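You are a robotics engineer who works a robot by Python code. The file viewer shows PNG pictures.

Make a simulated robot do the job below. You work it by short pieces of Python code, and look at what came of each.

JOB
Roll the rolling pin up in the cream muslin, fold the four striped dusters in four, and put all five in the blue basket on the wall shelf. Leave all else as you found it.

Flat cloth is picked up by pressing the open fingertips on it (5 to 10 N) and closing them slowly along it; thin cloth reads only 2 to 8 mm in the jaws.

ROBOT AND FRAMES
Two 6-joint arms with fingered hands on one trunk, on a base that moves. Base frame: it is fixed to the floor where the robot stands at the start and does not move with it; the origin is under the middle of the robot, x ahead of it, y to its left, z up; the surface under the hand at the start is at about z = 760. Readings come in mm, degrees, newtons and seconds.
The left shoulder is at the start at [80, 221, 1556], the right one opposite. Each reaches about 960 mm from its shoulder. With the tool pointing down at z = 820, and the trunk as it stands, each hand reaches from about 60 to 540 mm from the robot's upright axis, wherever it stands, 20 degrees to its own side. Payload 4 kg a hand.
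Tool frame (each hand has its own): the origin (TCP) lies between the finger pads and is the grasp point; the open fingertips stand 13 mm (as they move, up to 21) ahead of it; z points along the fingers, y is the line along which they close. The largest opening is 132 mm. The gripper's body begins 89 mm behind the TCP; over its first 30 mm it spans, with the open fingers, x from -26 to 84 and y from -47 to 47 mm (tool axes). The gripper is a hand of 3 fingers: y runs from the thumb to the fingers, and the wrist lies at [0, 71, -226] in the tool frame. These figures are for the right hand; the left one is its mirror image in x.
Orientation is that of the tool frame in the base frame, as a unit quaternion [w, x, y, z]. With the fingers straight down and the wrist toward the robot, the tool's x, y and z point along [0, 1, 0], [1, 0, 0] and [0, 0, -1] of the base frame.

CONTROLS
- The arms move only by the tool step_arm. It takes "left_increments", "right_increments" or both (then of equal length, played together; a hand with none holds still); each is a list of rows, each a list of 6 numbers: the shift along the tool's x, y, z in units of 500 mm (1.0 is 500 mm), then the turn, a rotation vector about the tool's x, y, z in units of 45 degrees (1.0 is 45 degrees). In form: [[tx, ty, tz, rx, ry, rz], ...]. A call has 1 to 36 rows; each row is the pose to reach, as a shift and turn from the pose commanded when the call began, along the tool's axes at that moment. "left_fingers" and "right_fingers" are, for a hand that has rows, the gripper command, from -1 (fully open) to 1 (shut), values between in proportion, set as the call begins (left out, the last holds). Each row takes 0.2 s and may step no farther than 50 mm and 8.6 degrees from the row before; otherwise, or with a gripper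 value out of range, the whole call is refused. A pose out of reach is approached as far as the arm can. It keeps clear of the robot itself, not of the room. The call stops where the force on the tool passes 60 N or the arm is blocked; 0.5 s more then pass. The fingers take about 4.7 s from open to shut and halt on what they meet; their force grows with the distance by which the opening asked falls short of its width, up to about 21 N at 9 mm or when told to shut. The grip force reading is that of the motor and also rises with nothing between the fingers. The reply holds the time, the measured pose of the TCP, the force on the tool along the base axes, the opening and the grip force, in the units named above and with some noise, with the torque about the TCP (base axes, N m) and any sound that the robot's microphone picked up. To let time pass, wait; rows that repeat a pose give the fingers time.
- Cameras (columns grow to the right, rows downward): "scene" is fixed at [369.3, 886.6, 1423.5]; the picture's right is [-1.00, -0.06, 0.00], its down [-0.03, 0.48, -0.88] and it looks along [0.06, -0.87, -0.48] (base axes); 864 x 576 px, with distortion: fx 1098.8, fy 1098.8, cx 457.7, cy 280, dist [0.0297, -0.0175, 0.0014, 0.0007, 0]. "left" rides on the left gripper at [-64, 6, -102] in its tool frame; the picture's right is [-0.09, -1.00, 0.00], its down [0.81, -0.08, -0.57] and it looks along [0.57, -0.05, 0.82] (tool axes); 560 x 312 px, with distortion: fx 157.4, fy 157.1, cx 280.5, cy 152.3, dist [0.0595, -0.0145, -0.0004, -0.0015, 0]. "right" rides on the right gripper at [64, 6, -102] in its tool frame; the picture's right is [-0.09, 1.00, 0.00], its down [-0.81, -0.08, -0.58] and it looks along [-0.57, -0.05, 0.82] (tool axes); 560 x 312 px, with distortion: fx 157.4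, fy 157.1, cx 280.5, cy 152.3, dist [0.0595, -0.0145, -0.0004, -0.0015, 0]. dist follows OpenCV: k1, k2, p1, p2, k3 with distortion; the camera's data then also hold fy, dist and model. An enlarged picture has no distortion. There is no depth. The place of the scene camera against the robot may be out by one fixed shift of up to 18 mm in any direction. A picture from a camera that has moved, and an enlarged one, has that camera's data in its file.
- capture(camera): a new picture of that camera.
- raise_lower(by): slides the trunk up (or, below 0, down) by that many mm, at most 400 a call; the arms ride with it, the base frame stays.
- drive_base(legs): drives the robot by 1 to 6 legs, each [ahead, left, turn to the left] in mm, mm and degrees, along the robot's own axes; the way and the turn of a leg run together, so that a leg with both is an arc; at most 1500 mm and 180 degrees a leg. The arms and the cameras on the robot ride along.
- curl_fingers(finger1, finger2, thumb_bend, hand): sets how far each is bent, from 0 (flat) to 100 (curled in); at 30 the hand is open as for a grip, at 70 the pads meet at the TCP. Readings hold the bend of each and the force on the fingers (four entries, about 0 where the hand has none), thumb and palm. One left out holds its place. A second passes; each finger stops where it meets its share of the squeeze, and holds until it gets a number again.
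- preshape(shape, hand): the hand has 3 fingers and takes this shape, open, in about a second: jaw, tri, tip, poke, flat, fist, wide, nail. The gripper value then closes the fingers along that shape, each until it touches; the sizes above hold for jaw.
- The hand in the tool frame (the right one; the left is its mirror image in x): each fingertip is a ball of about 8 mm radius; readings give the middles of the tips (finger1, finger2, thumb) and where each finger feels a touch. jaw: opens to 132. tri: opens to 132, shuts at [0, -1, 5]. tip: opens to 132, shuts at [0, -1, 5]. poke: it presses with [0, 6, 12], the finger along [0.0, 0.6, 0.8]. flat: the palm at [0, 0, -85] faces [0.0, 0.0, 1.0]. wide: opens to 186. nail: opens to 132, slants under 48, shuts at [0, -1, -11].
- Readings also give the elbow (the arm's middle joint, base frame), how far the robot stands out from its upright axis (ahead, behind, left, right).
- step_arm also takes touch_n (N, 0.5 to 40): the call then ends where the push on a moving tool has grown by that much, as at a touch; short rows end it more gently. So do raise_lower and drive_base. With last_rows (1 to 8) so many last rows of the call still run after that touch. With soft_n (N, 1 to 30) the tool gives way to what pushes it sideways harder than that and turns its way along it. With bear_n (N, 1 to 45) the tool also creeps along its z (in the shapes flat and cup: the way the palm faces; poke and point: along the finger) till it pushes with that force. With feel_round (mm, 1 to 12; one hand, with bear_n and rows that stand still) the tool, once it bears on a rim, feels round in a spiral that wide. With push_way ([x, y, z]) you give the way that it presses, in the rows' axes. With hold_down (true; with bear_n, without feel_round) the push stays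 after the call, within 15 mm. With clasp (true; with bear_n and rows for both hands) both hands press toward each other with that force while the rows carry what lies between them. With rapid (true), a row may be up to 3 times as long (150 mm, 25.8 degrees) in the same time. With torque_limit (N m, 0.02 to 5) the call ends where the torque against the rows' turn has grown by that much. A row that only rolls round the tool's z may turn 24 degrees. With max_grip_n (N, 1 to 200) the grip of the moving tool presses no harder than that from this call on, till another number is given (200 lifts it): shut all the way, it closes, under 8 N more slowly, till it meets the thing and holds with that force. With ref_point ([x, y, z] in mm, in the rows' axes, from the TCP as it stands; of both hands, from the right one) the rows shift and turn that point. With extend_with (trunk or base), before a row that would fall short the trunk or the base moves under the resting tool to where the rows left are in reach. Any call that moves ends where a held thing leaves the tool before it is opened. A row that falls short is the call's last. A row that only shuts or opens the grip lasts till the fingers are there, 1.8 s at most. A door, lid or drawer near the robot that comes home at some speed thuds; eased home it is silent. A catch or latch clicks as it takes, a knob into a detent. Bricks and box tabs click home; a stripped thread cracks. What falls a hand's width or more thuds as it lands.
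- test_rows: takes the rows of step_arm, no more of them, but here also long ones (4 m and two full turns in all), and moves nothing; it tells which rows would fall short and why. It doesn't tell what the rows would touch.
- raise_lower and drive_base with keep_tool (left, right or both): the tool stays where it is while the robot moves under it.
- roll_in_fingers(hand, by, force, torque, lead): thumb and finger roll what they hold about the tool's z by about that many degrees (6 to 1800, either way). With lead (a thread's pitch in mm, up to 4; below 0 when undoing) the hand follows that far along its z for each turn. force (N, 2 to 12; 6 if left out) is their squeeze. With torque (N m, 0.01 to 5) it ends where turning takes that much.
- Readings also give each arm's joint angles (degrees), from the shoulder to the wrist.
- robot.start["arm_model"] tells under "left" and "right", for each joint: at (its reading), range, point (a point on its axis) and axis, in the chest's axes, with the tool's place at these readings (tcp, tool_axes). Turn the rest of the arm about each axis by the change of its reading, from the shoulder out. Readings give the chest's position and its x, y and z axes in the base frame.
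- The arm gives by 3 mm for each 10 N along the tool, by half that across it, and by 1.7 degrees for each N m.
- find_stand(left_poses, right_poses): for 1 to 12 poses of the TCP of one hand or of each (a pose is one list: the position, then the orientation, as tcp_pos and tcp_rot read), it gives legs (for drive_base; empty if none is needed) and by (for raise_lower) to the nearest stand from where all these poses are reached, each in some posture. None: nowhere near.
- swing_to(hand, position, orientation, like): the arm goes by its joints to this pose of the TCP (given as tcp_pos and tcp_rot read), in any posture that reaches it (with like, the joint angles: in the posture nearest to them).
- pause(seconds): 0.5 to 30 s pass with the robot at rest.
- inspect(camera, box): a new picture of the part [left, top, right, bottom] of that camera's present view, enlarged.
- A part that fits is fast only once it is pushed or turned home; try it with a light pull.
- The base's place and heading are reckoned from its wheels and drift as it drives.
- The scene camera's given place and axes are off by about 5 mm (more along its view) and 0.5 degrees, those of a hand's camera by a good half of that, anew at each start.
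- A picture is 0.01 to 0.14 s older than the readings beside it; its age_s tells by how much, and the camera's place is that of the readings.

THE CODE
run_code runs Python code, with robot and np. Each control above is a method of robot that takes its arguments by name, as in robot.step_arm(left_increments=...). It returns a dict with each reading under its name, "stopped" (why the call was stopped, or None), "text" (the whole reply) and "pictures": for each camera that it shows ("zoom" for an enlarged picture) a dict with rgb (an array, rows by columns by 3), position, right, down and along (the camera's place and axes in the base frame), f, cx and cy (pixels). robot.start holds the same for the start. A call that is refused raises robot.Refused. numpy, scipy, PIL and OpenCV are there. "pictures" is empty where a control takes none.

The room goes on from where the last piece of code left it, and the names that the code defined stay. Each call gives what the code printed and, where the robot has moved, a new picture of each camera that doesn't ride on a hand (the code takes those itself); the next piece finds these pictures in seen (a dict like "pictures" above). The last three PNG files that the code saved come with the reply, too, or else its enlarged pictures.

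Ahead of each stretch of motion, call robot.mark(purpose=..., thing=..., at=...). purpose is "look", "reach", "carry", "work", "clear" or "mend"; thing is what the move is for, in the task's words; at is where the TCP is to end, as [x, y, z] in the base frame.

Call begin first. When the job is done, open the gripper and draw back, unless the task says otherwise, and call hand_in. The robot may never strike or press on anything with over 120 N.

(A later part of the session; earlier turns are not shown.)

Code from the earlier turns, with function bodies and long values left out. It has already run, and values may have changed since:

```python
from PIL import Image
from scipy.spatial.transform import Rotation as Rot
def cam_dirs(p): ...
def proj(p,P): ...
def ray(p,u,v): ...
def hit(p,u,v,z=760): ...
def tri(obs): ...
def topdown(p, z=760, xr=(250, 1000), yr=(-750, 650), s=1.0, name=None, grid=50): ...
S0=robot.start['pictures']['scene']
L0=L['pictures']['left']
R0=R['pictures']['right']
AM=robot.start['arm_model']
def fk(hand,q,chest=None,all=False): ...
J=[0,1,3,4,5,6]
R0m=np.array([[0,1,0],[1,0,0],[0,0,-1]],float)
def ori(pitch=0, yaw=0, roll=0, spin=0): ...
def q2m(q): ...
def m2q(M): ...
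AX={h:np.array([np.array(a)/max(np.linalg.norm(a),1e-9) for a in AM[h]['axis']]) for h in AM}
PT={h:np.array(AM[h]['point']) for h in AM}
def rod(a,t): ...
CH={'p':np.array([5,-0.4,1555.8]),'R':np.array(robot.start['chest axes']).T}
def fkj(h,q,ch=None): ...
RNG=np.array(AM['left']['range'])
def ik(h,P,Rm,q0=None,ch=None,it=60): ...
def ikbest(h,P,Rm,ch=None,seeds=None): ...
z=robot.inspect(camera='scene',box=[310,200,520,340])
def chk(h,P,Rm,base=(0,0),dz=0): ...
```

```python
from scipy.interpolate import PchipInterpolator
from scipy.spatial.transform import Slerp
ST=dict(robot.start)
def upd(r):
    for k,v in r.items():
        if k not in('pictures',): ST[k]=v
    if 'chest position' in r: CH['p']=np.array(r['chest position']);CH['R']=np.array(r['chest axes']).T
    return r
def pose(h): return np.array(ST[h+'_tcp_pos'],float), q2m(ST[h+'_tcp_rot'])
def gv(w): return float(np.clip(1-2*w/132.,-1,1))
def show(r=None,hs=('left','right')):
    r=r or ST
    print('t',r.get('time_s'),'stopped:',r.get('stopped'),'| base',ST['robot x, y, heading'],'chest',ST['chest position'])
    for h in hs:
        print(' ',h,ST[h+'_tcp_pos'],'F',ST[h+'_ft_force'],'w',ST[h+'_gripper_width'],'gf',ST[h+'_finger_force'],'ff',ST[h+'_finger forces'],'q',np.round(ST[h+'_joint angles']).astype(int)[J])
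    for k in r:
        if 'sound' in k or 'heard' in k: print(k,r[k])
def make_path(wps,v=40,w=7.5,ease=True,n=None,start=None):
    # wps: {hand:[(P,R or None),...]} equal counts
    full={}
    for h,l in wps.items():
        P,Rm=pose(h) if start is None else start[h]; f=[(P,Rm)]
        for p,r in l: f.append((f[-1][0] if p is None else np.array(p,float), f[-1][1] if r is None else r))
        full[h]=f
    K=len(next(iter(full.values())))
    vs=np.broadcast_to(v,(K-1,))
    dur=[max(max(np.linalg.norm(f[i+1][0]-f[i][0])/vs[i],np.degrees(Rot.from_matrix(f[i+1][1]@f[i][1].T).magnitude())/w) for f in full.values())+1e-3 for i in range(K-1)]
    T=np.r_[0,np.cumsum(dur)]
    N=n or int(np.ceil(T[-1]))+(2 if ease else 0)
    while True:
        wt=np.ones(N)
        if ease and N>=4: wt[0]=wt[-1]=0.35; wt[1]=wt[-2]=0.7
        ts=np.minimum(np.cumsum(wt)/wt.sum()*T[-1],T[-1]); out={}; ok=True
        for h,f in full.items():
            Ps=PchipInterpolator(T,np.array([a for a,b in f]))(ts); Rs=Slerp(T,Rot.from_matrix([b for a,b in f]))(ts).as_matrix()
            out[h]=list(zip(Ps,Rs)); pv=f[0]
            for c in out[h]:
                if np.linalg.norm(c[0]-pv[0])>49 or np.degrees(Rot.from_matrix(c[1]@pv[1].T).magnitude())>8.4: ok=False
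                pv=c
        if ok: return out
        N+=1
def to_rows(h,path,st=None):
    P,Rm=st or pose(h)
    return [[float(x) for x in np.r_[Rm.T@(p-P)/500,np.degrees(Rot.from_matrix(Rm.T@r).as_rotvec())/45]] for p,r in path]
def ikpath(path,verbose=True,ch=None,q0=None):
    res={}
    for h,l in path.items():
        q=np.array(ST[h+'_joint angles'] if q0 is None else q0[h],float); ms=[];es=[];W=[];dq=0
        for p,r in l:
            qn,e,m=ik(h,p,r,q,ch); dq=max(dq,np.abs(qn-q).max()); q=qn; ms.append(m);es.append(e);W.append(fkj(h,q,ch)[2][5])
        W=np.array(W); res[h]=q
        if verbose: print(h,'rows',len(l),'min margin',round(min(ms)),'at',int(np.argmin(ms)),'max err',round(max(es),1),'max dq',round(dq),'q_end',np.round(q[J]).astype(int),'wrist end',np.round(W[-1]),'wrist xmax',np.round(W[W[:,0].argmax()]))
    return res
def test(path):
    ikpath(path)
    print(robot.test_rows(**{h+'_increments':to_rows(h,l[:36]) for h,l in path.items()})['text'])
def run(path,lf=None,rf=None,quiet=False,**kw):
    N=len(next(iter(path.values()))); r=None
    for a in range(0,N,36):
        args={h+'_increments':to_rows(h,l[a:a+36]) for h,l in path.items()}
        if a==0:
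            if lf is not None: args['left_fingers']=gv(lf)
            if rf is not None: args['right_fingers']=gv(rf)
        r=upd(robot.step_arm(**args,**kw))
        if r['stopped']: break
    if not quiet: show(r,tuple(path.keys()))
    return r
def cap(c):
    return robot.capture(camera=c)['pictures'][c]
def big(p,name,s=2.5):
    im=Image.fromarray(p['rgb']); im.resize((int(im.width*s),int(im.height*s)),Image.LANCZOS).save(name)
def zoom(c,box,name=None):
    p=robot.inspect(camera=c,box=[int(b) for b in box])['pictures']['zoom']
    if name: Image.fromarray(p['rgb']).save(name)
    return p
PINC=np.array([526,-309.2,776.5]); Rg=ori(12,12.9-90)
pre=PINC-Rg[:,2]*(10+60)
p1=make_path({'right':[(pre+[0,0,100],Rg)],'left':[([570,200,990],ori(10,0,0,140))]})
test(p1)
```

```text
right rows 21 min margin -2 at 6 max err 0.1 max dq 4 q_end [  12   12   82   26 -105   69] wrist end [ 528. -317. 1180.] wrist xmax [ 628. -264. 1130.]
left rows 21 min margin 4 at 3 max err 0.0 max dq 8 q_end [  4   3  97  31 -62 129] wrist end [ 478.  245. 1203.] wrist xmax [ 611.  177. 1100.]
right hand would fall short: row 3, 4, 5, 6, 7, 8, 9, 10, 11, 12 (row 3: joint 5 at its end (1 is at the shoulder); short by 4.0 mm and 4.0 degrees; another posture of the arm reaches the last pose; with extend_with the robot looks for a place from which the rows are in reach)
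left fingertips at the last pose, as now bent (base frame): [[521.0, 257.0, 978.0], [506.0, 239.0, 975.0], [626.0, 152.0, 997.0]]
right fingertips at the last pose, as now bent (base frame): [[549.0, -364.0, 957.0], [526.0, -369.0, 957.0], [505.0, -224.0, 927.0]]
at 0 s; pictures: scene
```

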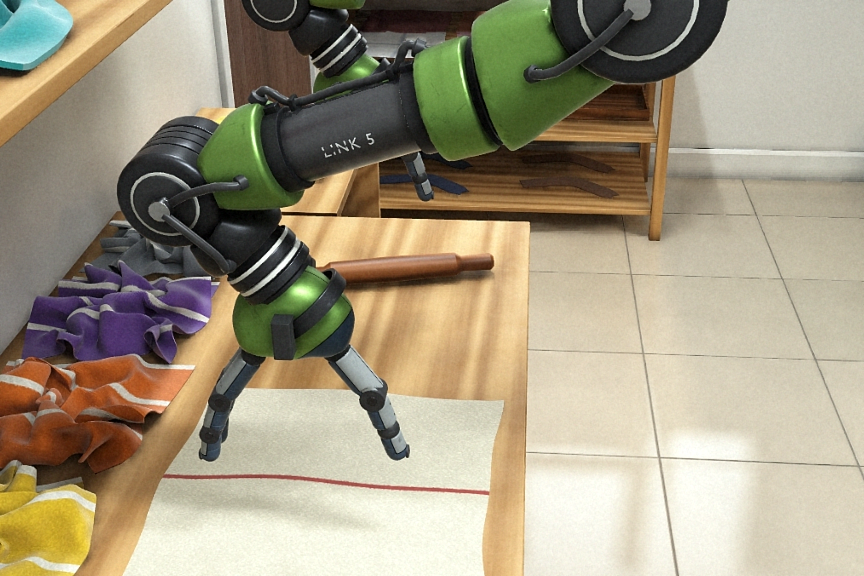

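```python
p1=make_path({'right':[([545,-280,905],ori(10,-20,0,-20)),(pre+[0,0,100],Rg)],'left':[([552,185,905],ori(10,0,0,65)),([570,200,990],ori(10,0,0,140))]})
ikpath(p1)
t=robot.test_rows(**{h+'_increments':to_rows(h,l) for h,l in p1.items()})['text']; print(t)
if 'fall short' not in t:
    robot.mark(purpose='reach',thing='rolling pin',at=[526,-309,787])
    r=run(p1,lf=50,rf=56)
    r=upd(robot.raise_lower(by=-100)); show(r)
    print(r['text'])
    Rp=cap('right'); big(Rp,'a.png'); topdown(Rp,776.5,(350,720),(-500,-100),2,'b.png')
    Lp=cap('left'); topdown(Lp,761,(330,800),(-150,350),1.6,'c.png')
```

```text
right rows 21 min margin 1 at 2 max err 0.0 max dq 4 q_end [  12   12   82   26 -105   69] wrist end [ 528. -317. 1180.] wrist xmax [ 628. -265. 1129.]
left rows 21 min margin 6 at 1 max err 0.0 max dq 8 q_end [  4   3  97  31 -62 129] wrist end [ 478.  245. 1203.] wrist xmax [ 610.  177. 1099.]
every row is in reach
left fingertips at the last pose, as now bent (base frame): [[521.0, 257.0, 978.0], [506.0, 239.0, 975.0], [626.0, 152.0, 997.0]]
right fingertips at the last pose, as now bent (base frame): [[549.0, -364.0, 957.0], [526.0, -369.0, 957.0], [505.0, -224.0, 927.0]]
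t 5.8 stopped: None | base [-0.5, 0.4, 0.2] chest [3.4, -0.3, 1555.8]
  right [521.6, -295.0, 945.8] F [-0.1, 0.1, -0.8] w 55.9 gf 0.1 ff [0.0, 0.0, 0.1, 0.0, 0.0, 0.0] q [  12   11   83   26 -105   69]
  left [568.0, 200.5, 990.7] F [0.1, 0.2, 0.7] w 49.6 gf 0.1 ff [0.1, 0.0, 0.0, 0.1, 0.0, 0.1] q [  4   2  98  31 -62 129]
t 7.5 stopped: None | base [-0.5, 0.4, 0.2] chest [3.5, -0.3, 1455.9]
  left [567.9, 200.4, 891.7] F [-0.2, 0.1, 0.4] w 49.6 gf 0.1 ff [0.0, 0.0, 0.1, 0.1, 0.1, 0.1] q [  4   2  98  31 -62 129]
  right [521.4, -295.3, 846.8] F [0.2, -0.4, 0.2] w 55.9 gf 0.1 ff [0.0, 0.1, 0.0, 0.0, 0.0, 0.0] q [  12   11   83   26 -105   69]
time_s: 7.5
left_tcp_pos: [567.9, 200.4, 891.7]
left_tcp_rot: [0.08, -0.421, 0.903, -0.036]
left_ft_force: [-0.2, 0.1, 0.4]
left_moment: [-0.03, 0.0, 0.01]
left_gripper_width: 49.6
left_finger_force: 0.1
left_shape: jaw
left_bend: [55.0, 55.0, 55.0]
left_finger forces: [0.0, 0.0, 0.1, 0.1, 0.1, 0.1]
left_fingertips: [[-12.3, 32.8, 5.8], [12.6, 33.1, 6.0], [0.3, -33.8, 3.5]]
left_joint angles: [3.6, 1.8, 0.0, 98.4, 30.6, -62.2, 128.9]
left_elbow: [130.0, 224.0, 1083.0]
right_tcp_pos: [521.4, -295.3, 846.8]
right_tcp_rot: [0.103, 0.988, 0.111, 0.012]
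right_ft_force: [0.2, -0.4, 0.2]
right_moment: [0.11, 0.02, -0.03]
right_gripper_width: 55.9
right_finger_force: 0.1
right_shape: jaw
right_bend: [53.0, 53.0, 53.0]
right_finger forces: [0.0, 0.1, 0.0, 0.0, 0.0, 0.0]
right_fingertips: [[12.1, 36.5, 5.8], [-12.1, 36.2, 4.9], [-0.2, -36.1, 3.2]]
right_joint angles: [12.3, 11.2, 0.0, 83.1, 26.3, -105.2, 69.4]
right_elbow: [188.0, -244.0, 1096.0]
trunk travel left (down, up): [-708.0, 132.0]
robot x, y, heading: [-0.5, 0.4, 0.2]
stands out: [620.0, 290.0, 310.0, 370.0]
chest position: [3.5, -0.3, 1455.9]
chest axes: [[1.0, 0.0, -0.0024], [0.0, 1.0, 0.0002], [0.0024, -0.0002, 1.0]]
at 7 s; pictures: scene, a.png, b.png, c.png
```

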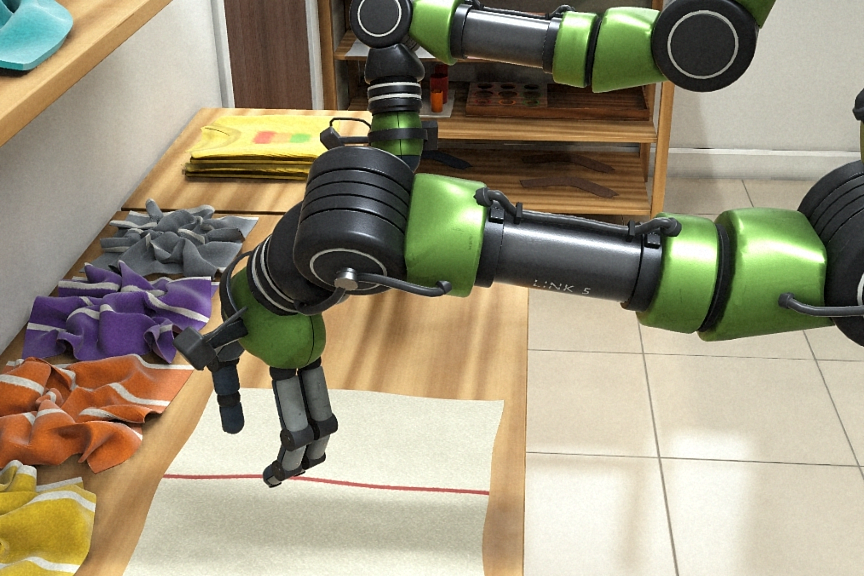

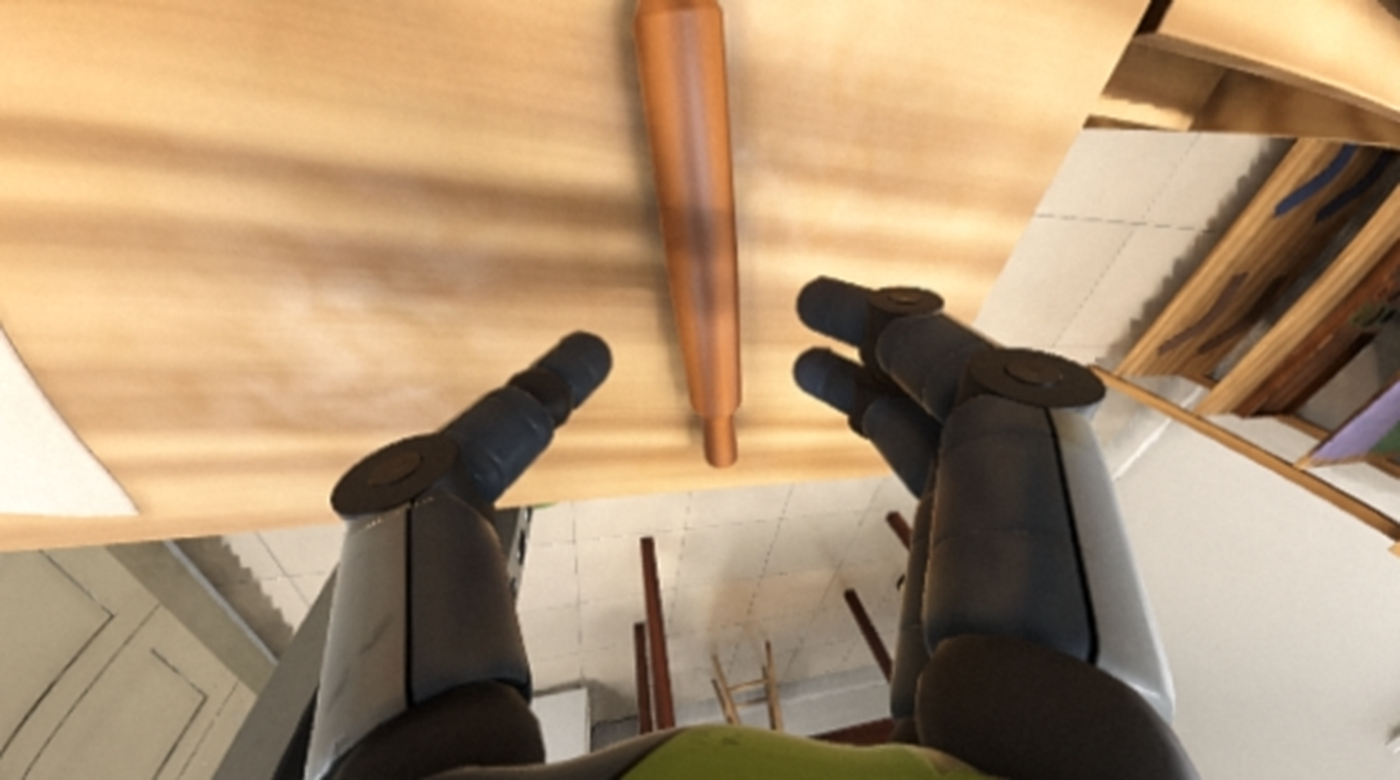

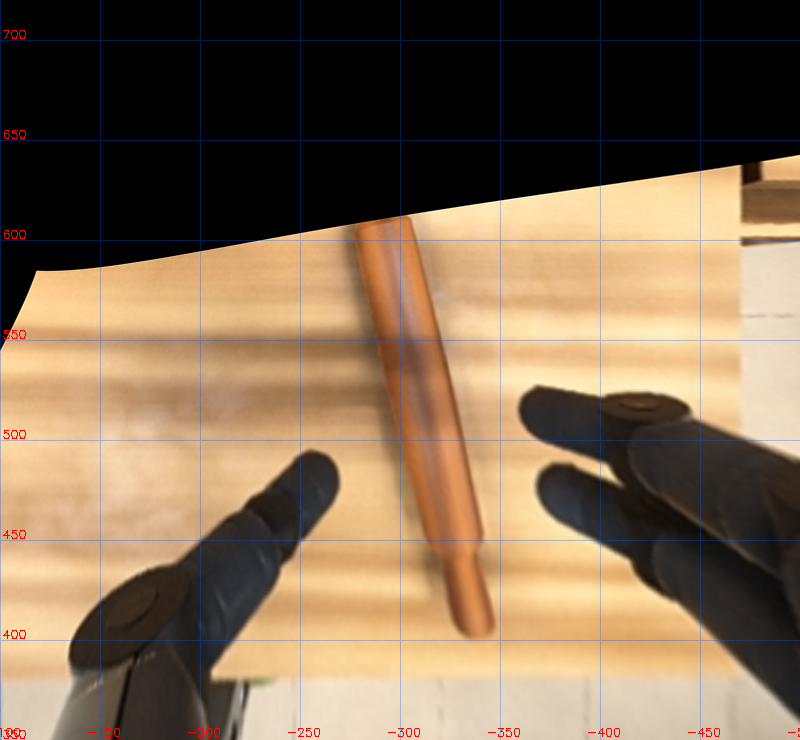

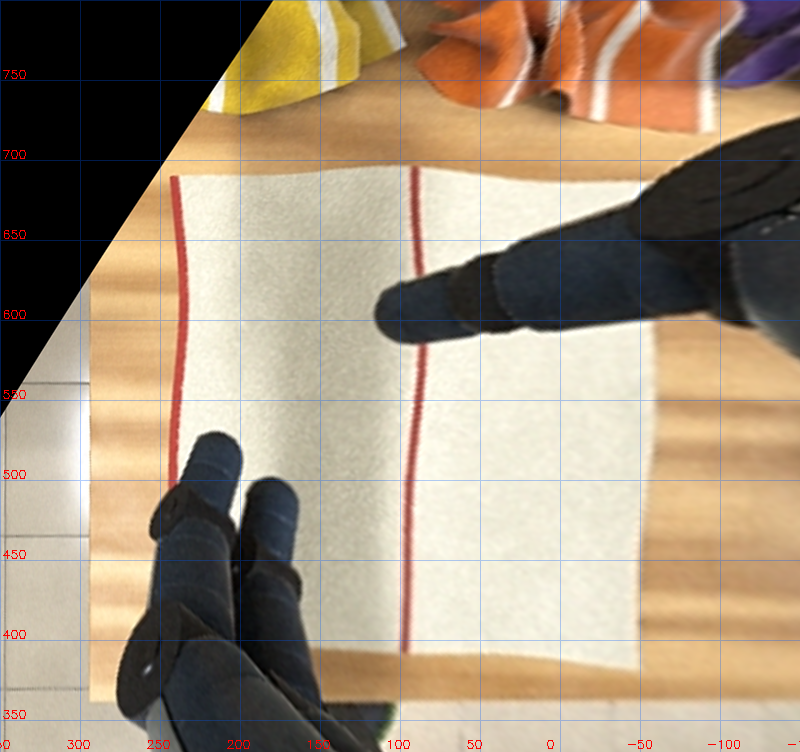

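```python
def P2(p,X): return tuple(proj(p,X)[0])
big(Lp,'a.png')
for nm,obs in {
 'stripe near':[(L0,1073/2.5,70/2.5),(Lp,*P2(Lp,[392.5,96,761])),(S0,489,493)],
 'stripe far':[(Lp,*P2(Lp,[696,91,761])),(S0,162,477)],
 'corner near right':[(Lp,*P2(Lp,[382,-49,761])),(Rp,138/2.5,514/2.5),(S0,504,401)],
 'orange corner':[(Lp,*P2(Lp,[717,-95,761])),(S0,195,365.5)],
 'pin body near':[(R0,542/2.5,355/2.5),(Rp,717/2.5,408/2.5),(S0,458,263.5)],
 }.items():
    print(nm,np.round(tri(obs)[0],1),np.round(tri(obs)[1],1))
    if len(obs)>2: print('    hands only',np.round(tri(obs[:2])[0],1),np.round(tri(obs[:2])[1],1))
```

```text
stripe near [390.6  90.1 757.9] [2.3 3.6 2. ]
    hands only [383.1  87.3 747.5] [1.2 1.2]
stripe far [694.3  95.4 767.7] [1.3 1.3]
corner near right [382.  -49.4 763.2] [2.  0.8 2.7]
    hands only [382.3 -48.2 761.9] [0.4 0.4]
orange corner [707.1 -67.2 782.3] [2.2 2.2]
pin body near [ 445.8 -328.3  776.5] [2.1 1.8 0.6]
    hands only [ 438.3 -333.5  765. ] [0.9 0.9]
at 7 s; pictures: a.png
```

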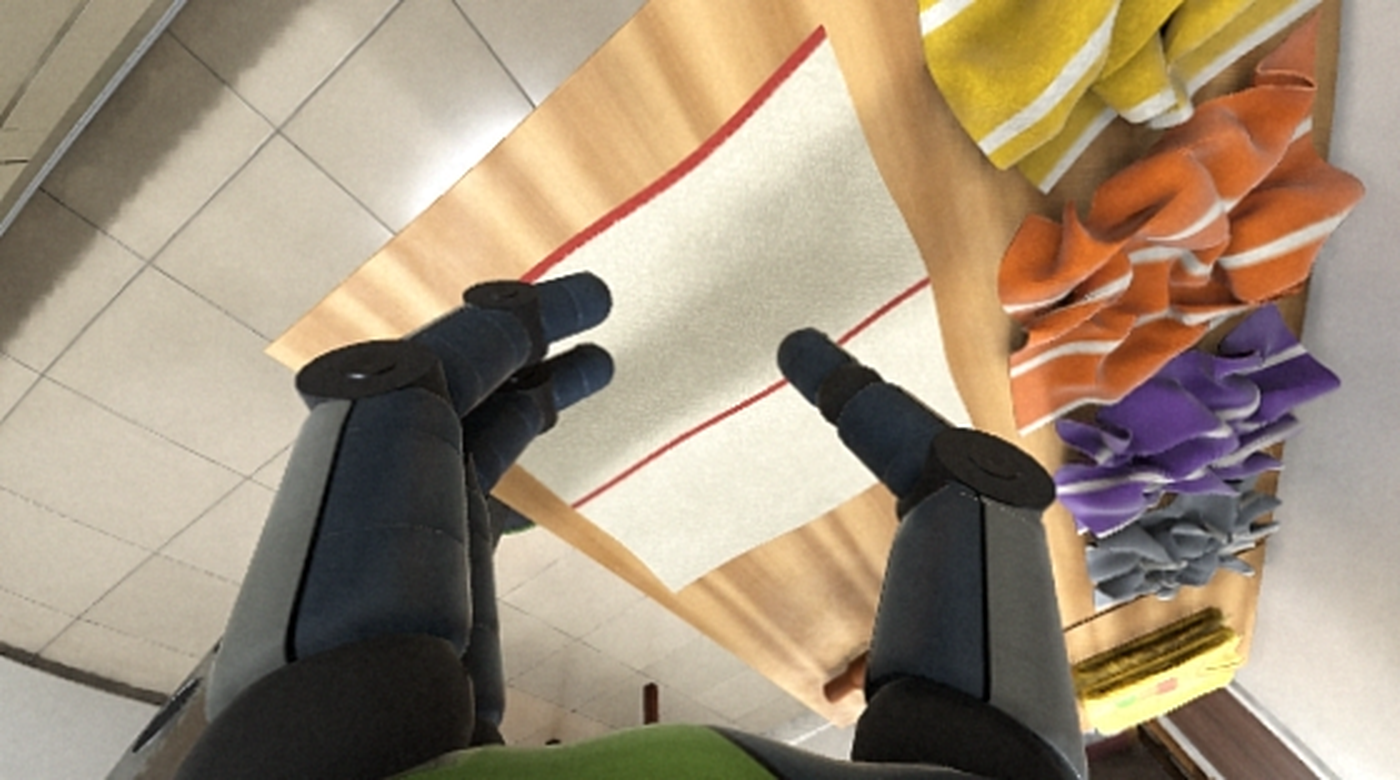

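```python
r=run(make_path({'right':[([525.5,-305,796],Rg)]},v=25))
r=run(make_path({'right':[([526,-308.5,775],Rg)]},v=2.5,ease=False),touch_n=3)
print(r['text'][:300]); 
def tips(h):
    P,Rm=pose(h); return np.array([P+Rm@np.array(t) for t in ST[h+'_fingertips']])
print(tips('right'))
```

```text
t 8.9 stopped: None | base [-0.5, 0.4, 0.2] chest [3.3, -0.3, 1456.0]
  right [525.6, -304.8, 796.0] F [0.1, 0.1, 0.2] w 55.9 gf 0.2 ff [0.1, 0.0, 0.0, 0.0, 0.1, 0.0] q [ 13  13  72  25 -97  64]
t 11.0 stopped: stopped in row 8 (right hand): the force on the tool changed by as much as was asked; the commanded pose now lies on the row's line, as far along as the tool got | base [-0.5, 0.4, 0.2] chest [3.5, -0.4, 1456.0]
  right [525.5, -307.4, 782.6] F [-0.1, 0.3, -0.3] w 56.2 gf 0.1 ff [0.0, 0.1, 0.0, 0.1, 0.1, 0.1] q [ 14  14  69  25 -95  63]
time_s: 11.0
left_tcp_pos: [567.9, 200.2, 890.7]
left_tcp_rot: [0.079, -0.421, 0.903, -0.036]
left_ft_force: [-0.1, 0.2, 0.5]
left_moment: [-0.02, 0.01, 0.0]
left_gripper_width: 49.6
left_finger_force: 0.0
left_shape: jaw
left_bend: [55.0, 55.0, 55.0]
left_finger forces: [0.1, 0.0, 0.0, 0.1, 0.0, 0.
[[ 545.48813261 -340.71157469  784.36452437]
 [ 521.78575842 -345.61350064  785.20629596]
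 [ 517.60219682 -273.62456081  772.09598114]]
at 11 s; pictures: scene
```

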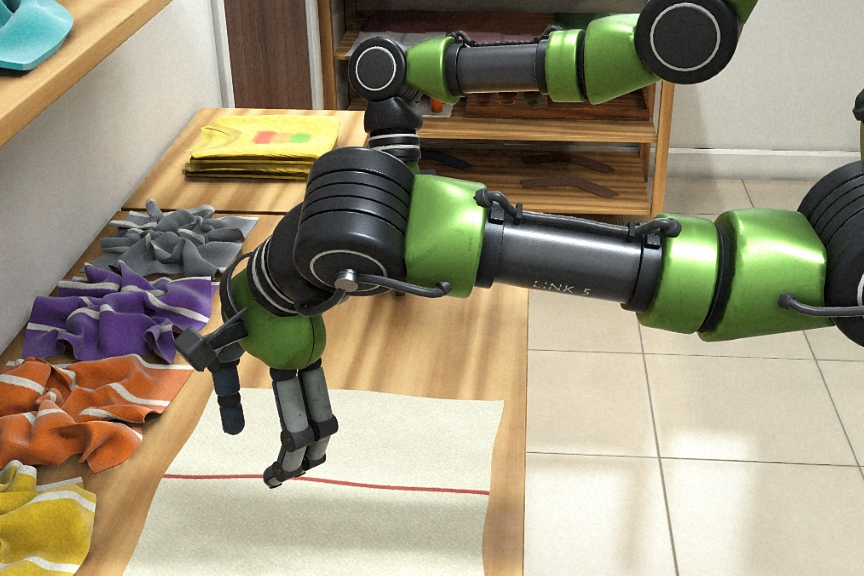

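```python
P,Rm=pose('right')
pth={'right':[(P+[0,-0.2*i,-0.5*min(i,6)],Rg) for i in range(1,9)]}
r=run(pth,rf=0)
print(tips('right'))
Rp=cap('right'); big(Rp,'a.png')
```

```text
t 13.1 stopped: None | base [-0.5, 0.4, 0.2] chest [3.4, -0.4, 1456.0]
  right [526.0, -308.4, 779.7] F [-0.3, -0.5, 0.0] w 25.9 gf 21.0 ff [9.2, 9.3, 0.0, 0.0, 19.0, 0.0] q [ 14  14  68  24 -95  62]
[[ 542.07611674 -323.24079249  778.51705917]
 [ 519.77683996 -334.05680152  779.80399498]
 [ 521.07661874 -289.92203613  772.06945821]]
at 13 s; pictures: scene, a.png
```

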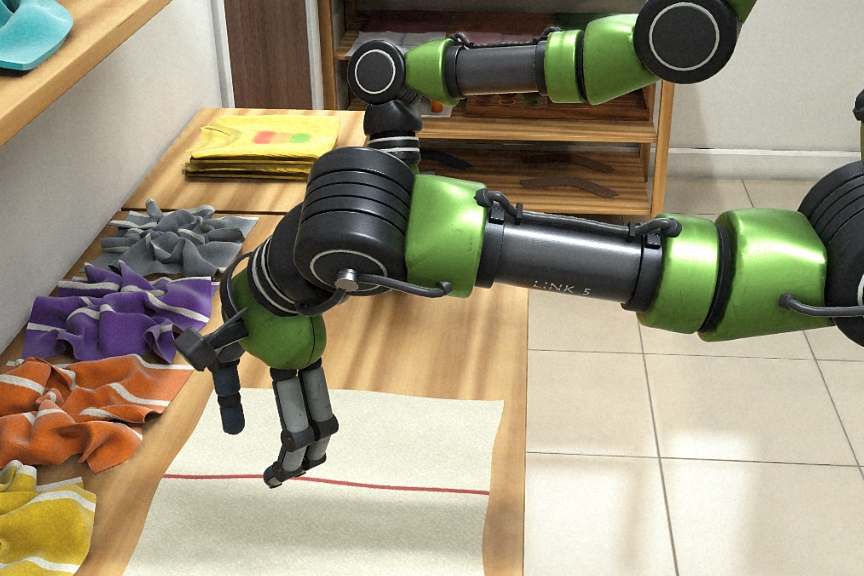

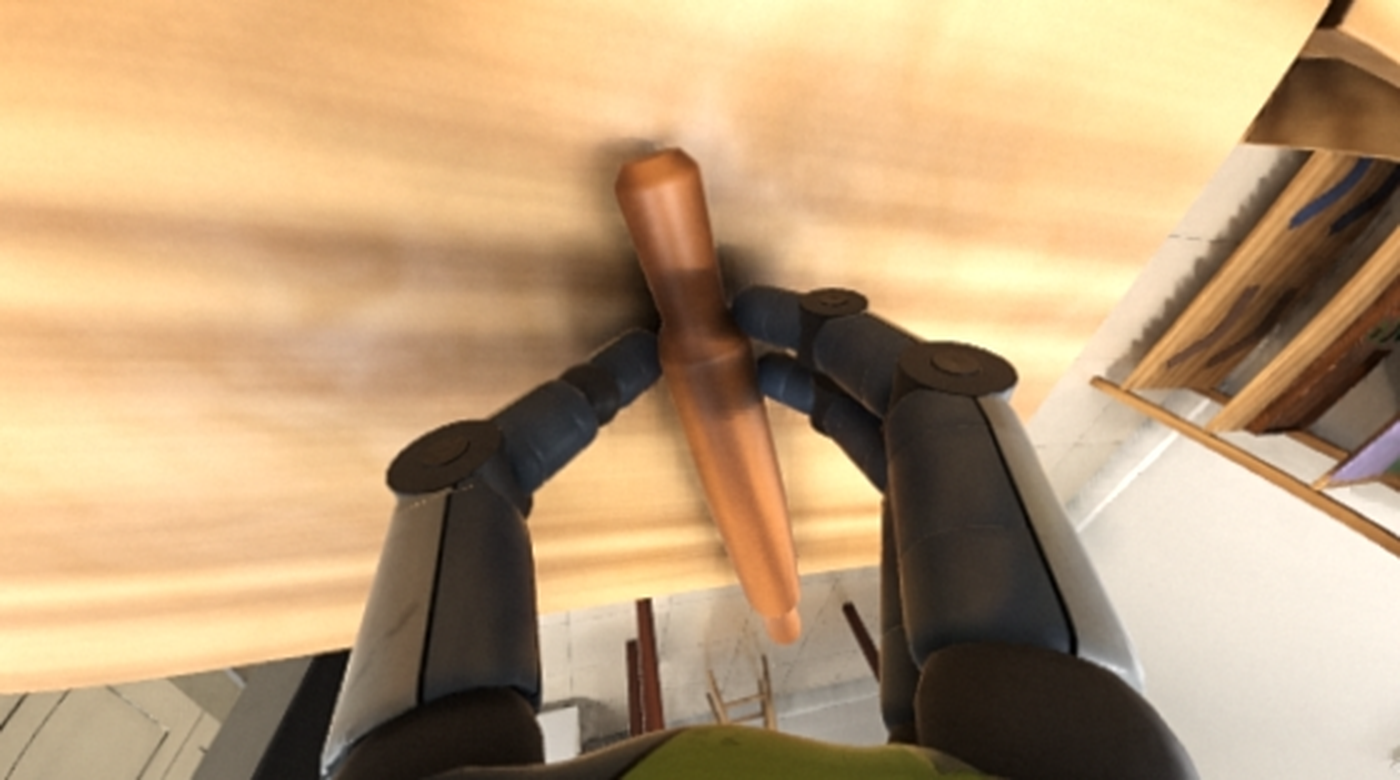

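```python
print(r['text'])
Rp=cap('right'); print({k:v for k,v in Rp.items() if k!='rgb'})
topdown(Rp,776.5,(280,680),(-500,-100),2,'a.png')
Lp=cap('left'); u,v=proj(Lp,[480,-320,776])[0]; print(u,v)
zoom('left',[u-70,v-60,min(u+70,560),min(v+18,312)],'b.png')
zoom('scene',[310,200,580,380],'c.png');
```

```text
time_s: 13.1
left_tcp_pos: [567.6, 200.3, 890.7]
left_tcp_rot: [0.079, -0.421, 0.903, -0.036]
left_ft_force: [0.0, 0.2, 0.7]
left_moment: [-0.03, 0.03, -0.01]
left_gripper_width: 49.6
left_finger_force: 0.1
left_shape: jaw
left_bend: [55.0, 55.0, 55.0]
left_finger forces: [0.1, 0.0, 0.0, 0.1, 0.1, 0.0]
left_fingertips: [[-12.3, 32.8, 5.8], [12.6, 33.1, 6.0], [0.3, -33.8, 3.5]]
left_joint angles: [3.6, 1.8, 0.0, 98.2, 30.6, -62.1, 128.8]
left_elbow: [130.0, 224.0, 1083.0]
right_tcp_pos: [526.0, -308.4, 779.7]
right_tcp_rot: [0.106, 0.987, 0.116, 0.012]
right_ft_force: [-0.3, -0.5, 0.0]
right_moment: [0.03, -0.08, 0.0]
right_gripper_width: 25.9
right_finger_force: 21.0
right_shape: jaw
right_bend: [65.0, 61.0, 62.0]
right_finger forces: [9.2, 9.3, 0.0, 0.0, 19.0, 0.0]
right_fingertips: [[12.2, 17.5, 5.0], [-12.0, 23.0, 4.9], [-0.5, -20.3, 3.4]]
right_touch: [[7.6, 12.8, 4.1], [-11.7, 16.1, 5.0], [1.4, -14.0, 3.2]]
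right_joint angles: [13.5, 14.1, 0.0, 67.9, 24.5, -94.9, 62.5]
right_elbow: [205.0, -251.0, 1102.0]
right joints allow a turn about the tool's z of: [100.0, -250.0]
trunk travel left (down, up): [-709.0, 131.0]
robot x, y, heading: [-0.5, 0.4, 0.2]
stands out: [620.0, 290.0, 310.0, 390.0]
chest position: [3.4, -0.4, 1456.0]
chest axes: [[1.0, 0.0, -0.0023], [0.0, 1.0, 0.0003], [0.0023, -0.0003, 1.0]]
{'position': array([ 584.2, -277.9,  881.4]), 'right': array([ 0.134 , -0.968 ,  0.2123]), 'down': array([-0.8362,  0.0046,  0.5483]), 'along': array([-0.5317, -0.2511, -0.8088]), 'f': 157.4, 'cx': 280.5, 'cy': 152.3, 'fy': 157.1, 'dist': array([ 0.0595, -0.0145, -0.0004, -0.0015,  0.    ]), 'model': 'radial', 'age_s': 0.05}
351.28654927061825 266.51801942915546
at 13 s; pictures: a.png, b.png, c.png
```

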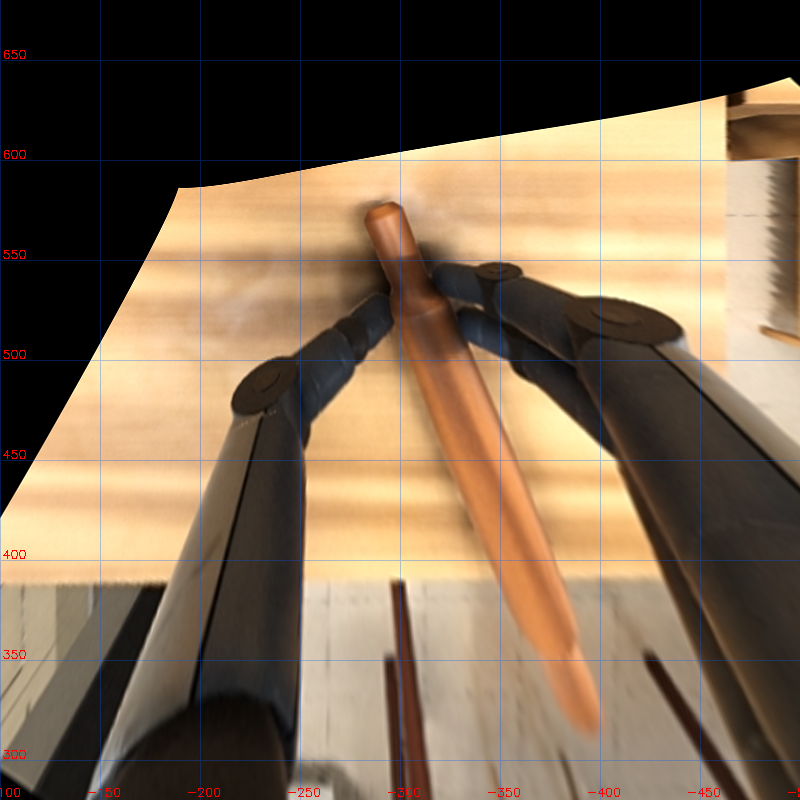

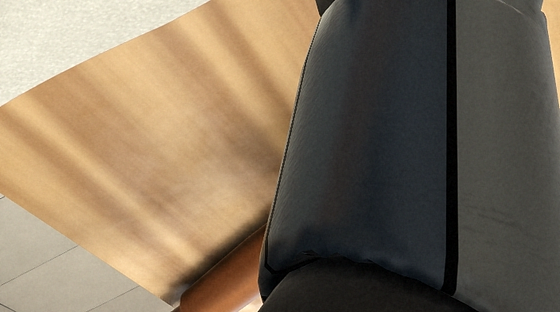

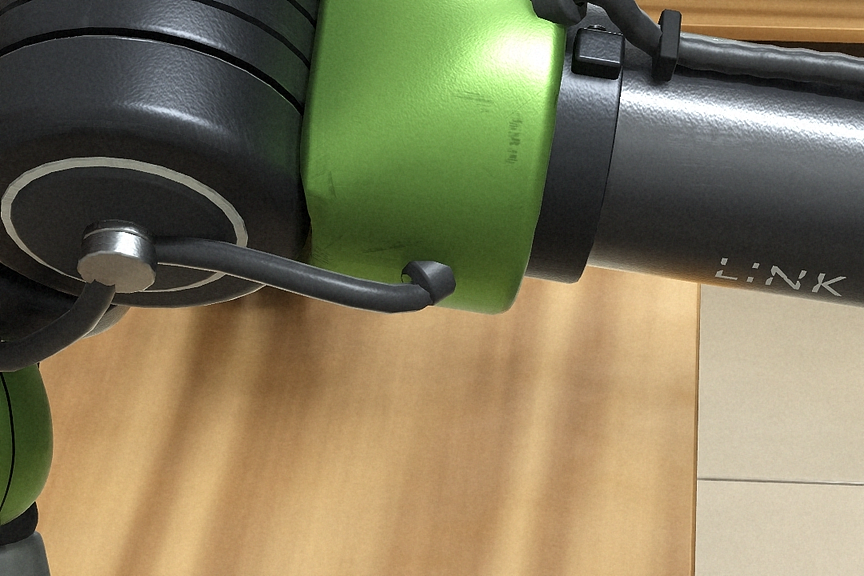

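```python
robot.mark(purpose='mend',thing='rolling pin',at=[585,-285,780])
P,Rm=pose('right')
pth=make_path({'right':[(P+[60,23,0.5],Rm)]},v=14); ikpath(pth)
r=run(pth,max_grip_n=10)
Rp=cap('right'); big(Rp,'b.png'); topdown(Rp,776.5,(300,700),(-500,-100),2,'a.png'); print(ST['right_fingertips'],r.get('right_touch'))
```

```text
right rows 7 min margin 21 at 0 max err 0.1 max dq 3 q_end [  9  26  50  25 -88  64] wrist end [ 591. -306. 1016.] wrist xmax [ 591. -306. 1016.]
t 15.1 stopped: None | base [-0.5, 0.4, 0.2] chest [3.6, -0.3, 1456.0]
  right [585.6, -286.1, 779.5] F [-0.6, -0.1, -0.7] w 26.2 gf 10.0 ff [4.2, 4.7, 0.0, 0.0, 9.5, 0.1] q [ 10  25  52  25 -88  64]
[[11.3, 16.0, 4.5], [-12.8, 21.7, 4.4], [0.0, -21.6, 3.5]] [[7.6, 11.9, 5.2], [-11.7, 15.6, 4.7], [-0.1, -14.6, 2.9]]
at 15 s; pictures: scene, b.png, a.png
```

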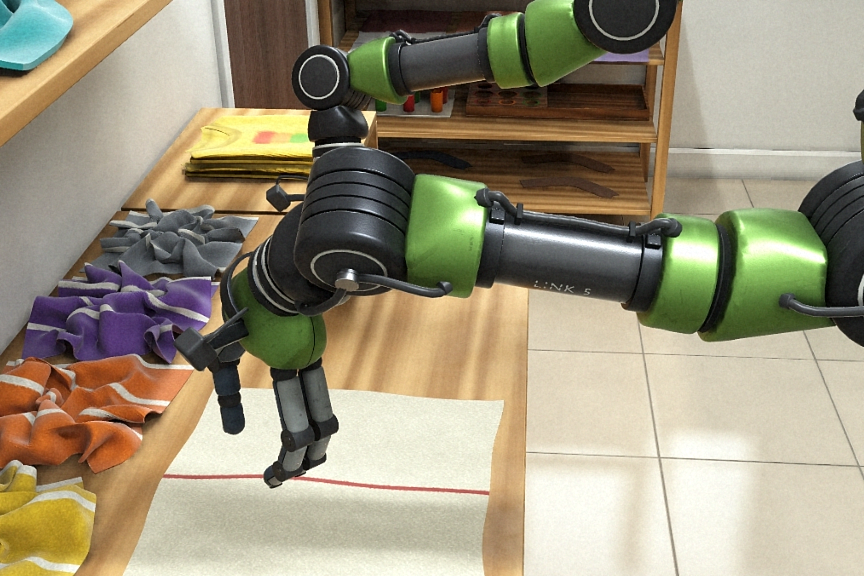

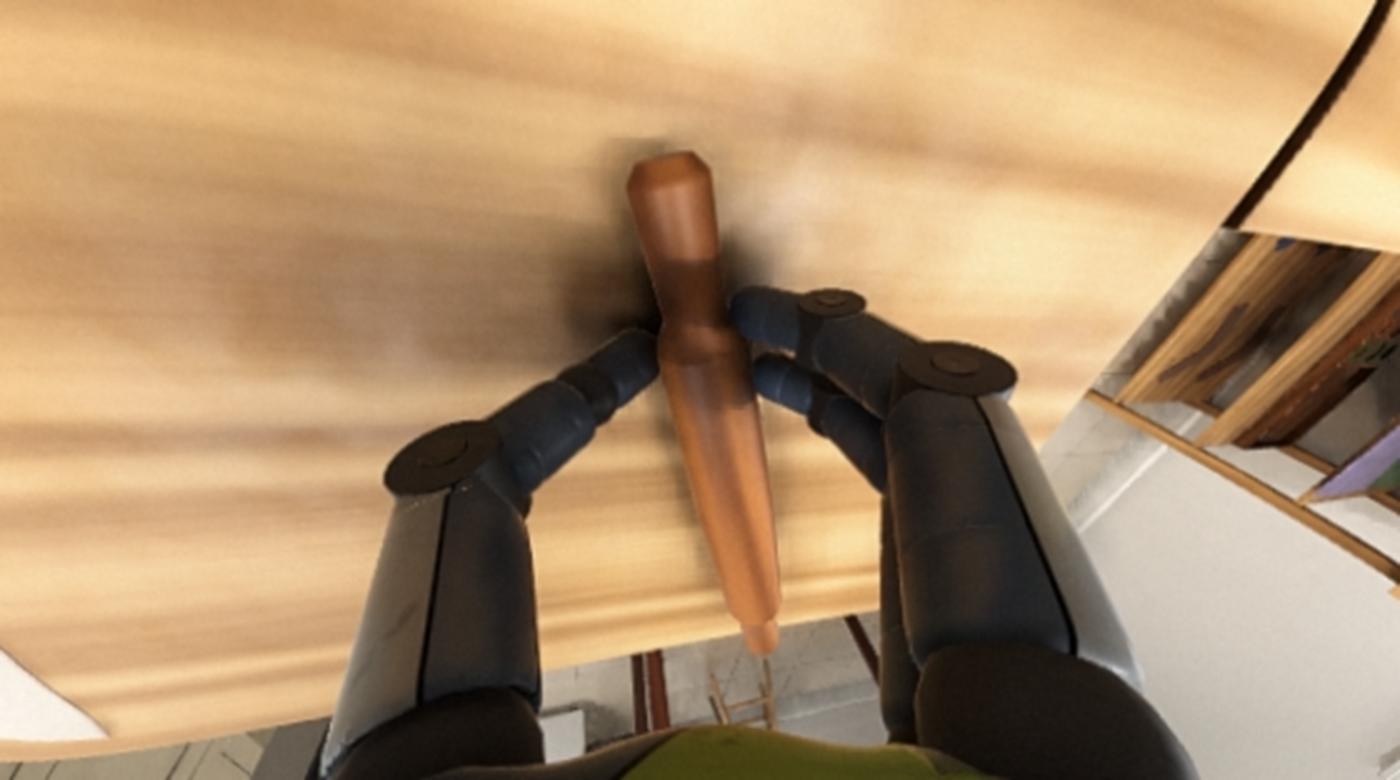

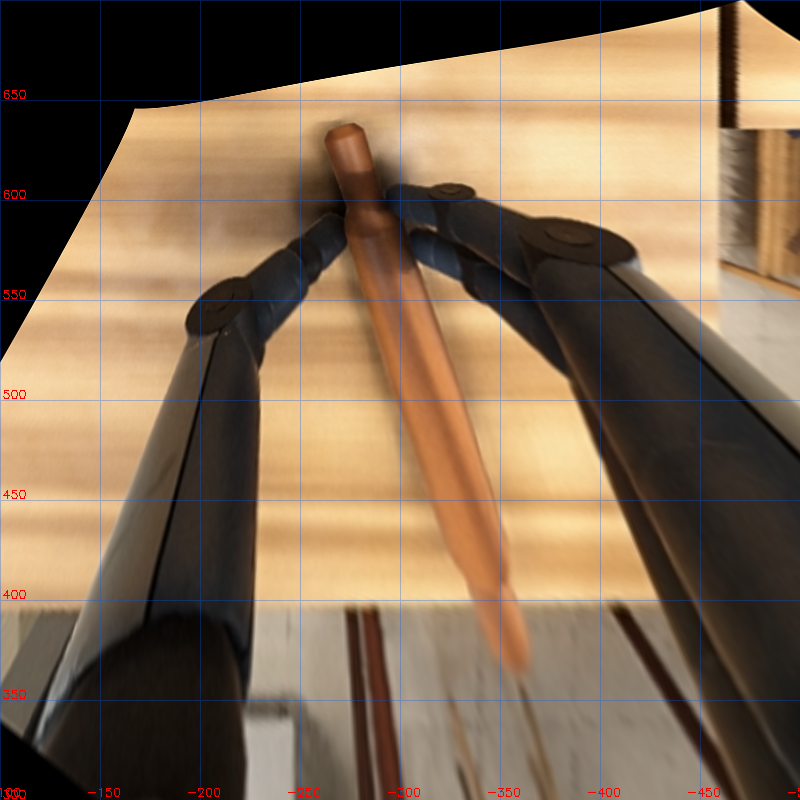

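```python
P,Rm=pose('right'); Rg2=ori(12,18-90)
a=make_path({'right':[([515,-309.5,782],Rg2)]},v=16)
pth={'right':[(P+[0,0,0.7*i],Rm) for i in range(1,4)]+a['right']}
r=run(pth,rf=48)
Rp=cap('right'); big(Rp,'b.png'); topdown(Rp,776.5,(300,700),(-500,-100),2,'a.png'); print(tips('right'))
```

```text
t 18.3 stopped: None | base [-0.5, 0.4, 0.2] chest [3.1, -0.3, 1456.0]
  right [515.3, -308.9, 782.4] F [0.4, 0.0, 0.1] w 48.4 gf 0.1 ff [0.1, 0.1, 0.0, 0.1, 0.0, 0.0] q [ 14  12  71  24 -98  58]
[[ 537.38416199 -336.32422012  784.72635767]
 [ 513.94570056 -344.11115526  783.77128342]
 [ 505.74840226 -277.54407319  771.14243213]]
at 18 s; pictures: scene, b.png, a.png
```

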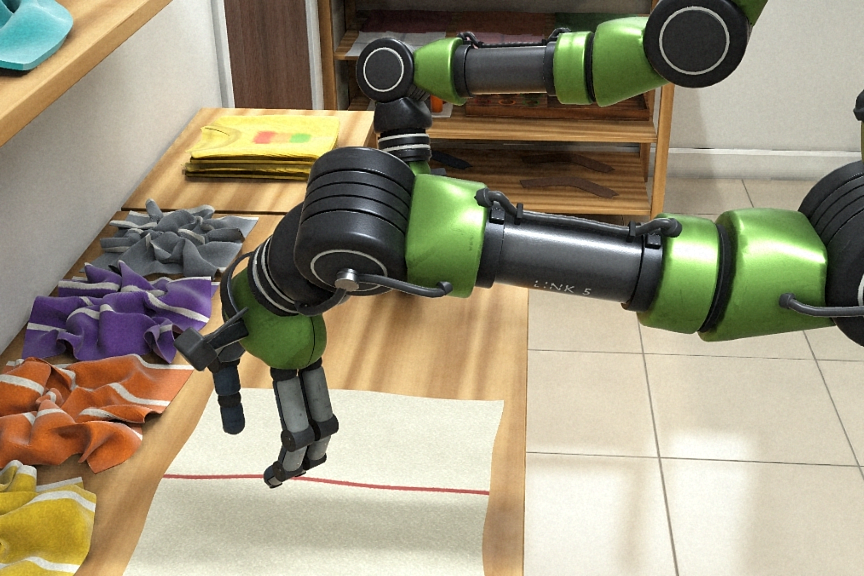

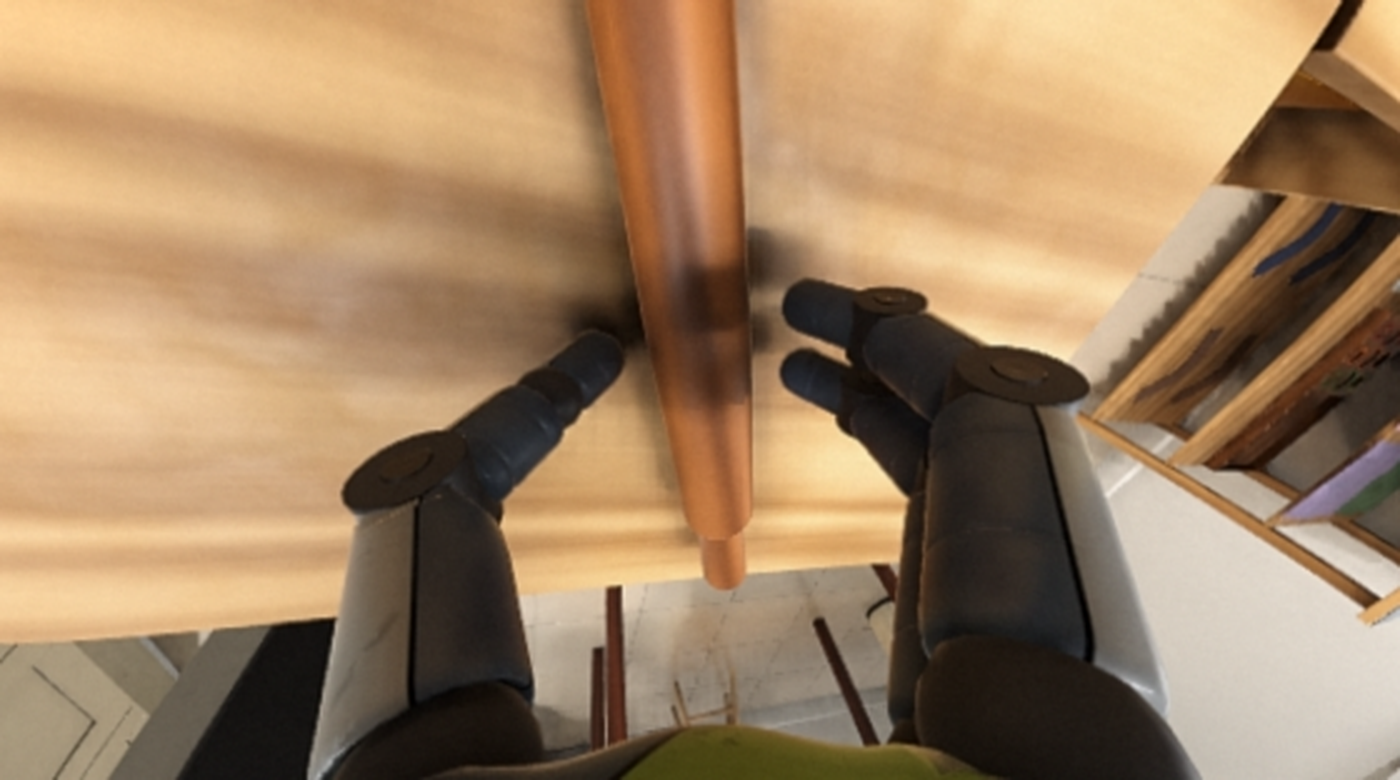

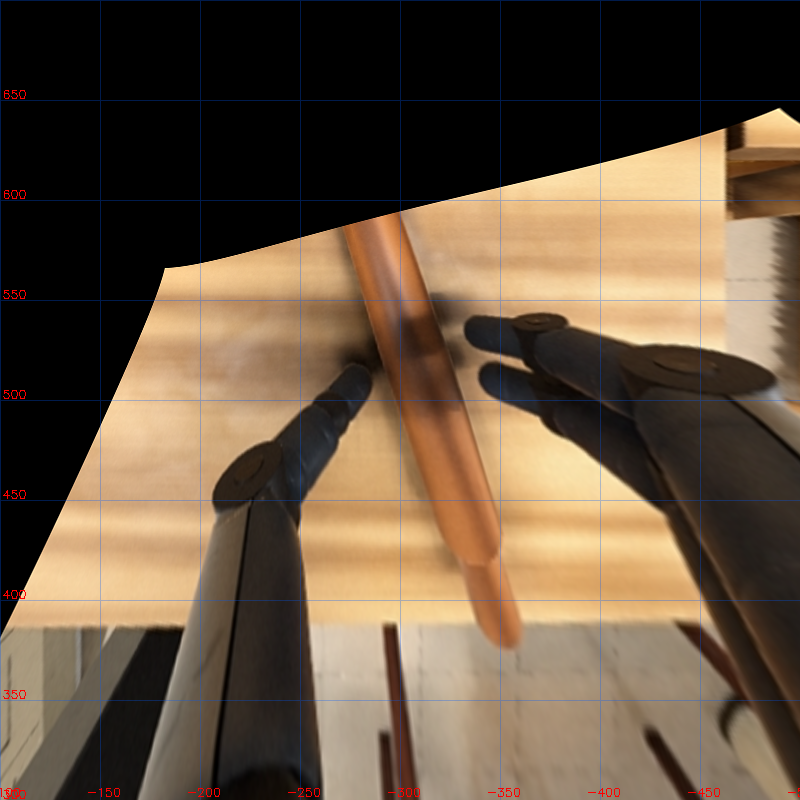

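```python
P,Rm=pose('right'); T=np.array([512,-310.5,780.3])
pth={'right':[(P+(T-P)*min(1,i/2),Rg2) for i in range(1,9)]}
r=run(pth,rf=0,max_grip_n=7)
Rp=cap('right'); big(Rp,'b.png'); topdown(Rp,776.5,(300,700),(-500,-100),2,'a.png'); print(ST['right_fingertips'],r.get('right_touch'))
```

```text
t 20.0 stopped: None | base [-0.5, 0.4, 0.2] chest [3.3, -0.3, 1456.0]
  right [512.0, -310.6, 779.6] F [0.4, 0.0, 0.1] w 29.2 gf 7.0 ff [3.2, 3.0, 0.0, 0.0, 6.3, 0.0] q [ 14  12  71  24 -98  58]
[[11.7, 22.3, 4.7], [-11.9, 21.8, 5.1], [-0.3, -21.5, 3.3]] [[10.5, 16.3, 4.9], [-11.0, 16.2, 5.6], [-0.3, -14.9, 3.5]]
at 20 s; pictures: scene, b.png, a.png
```

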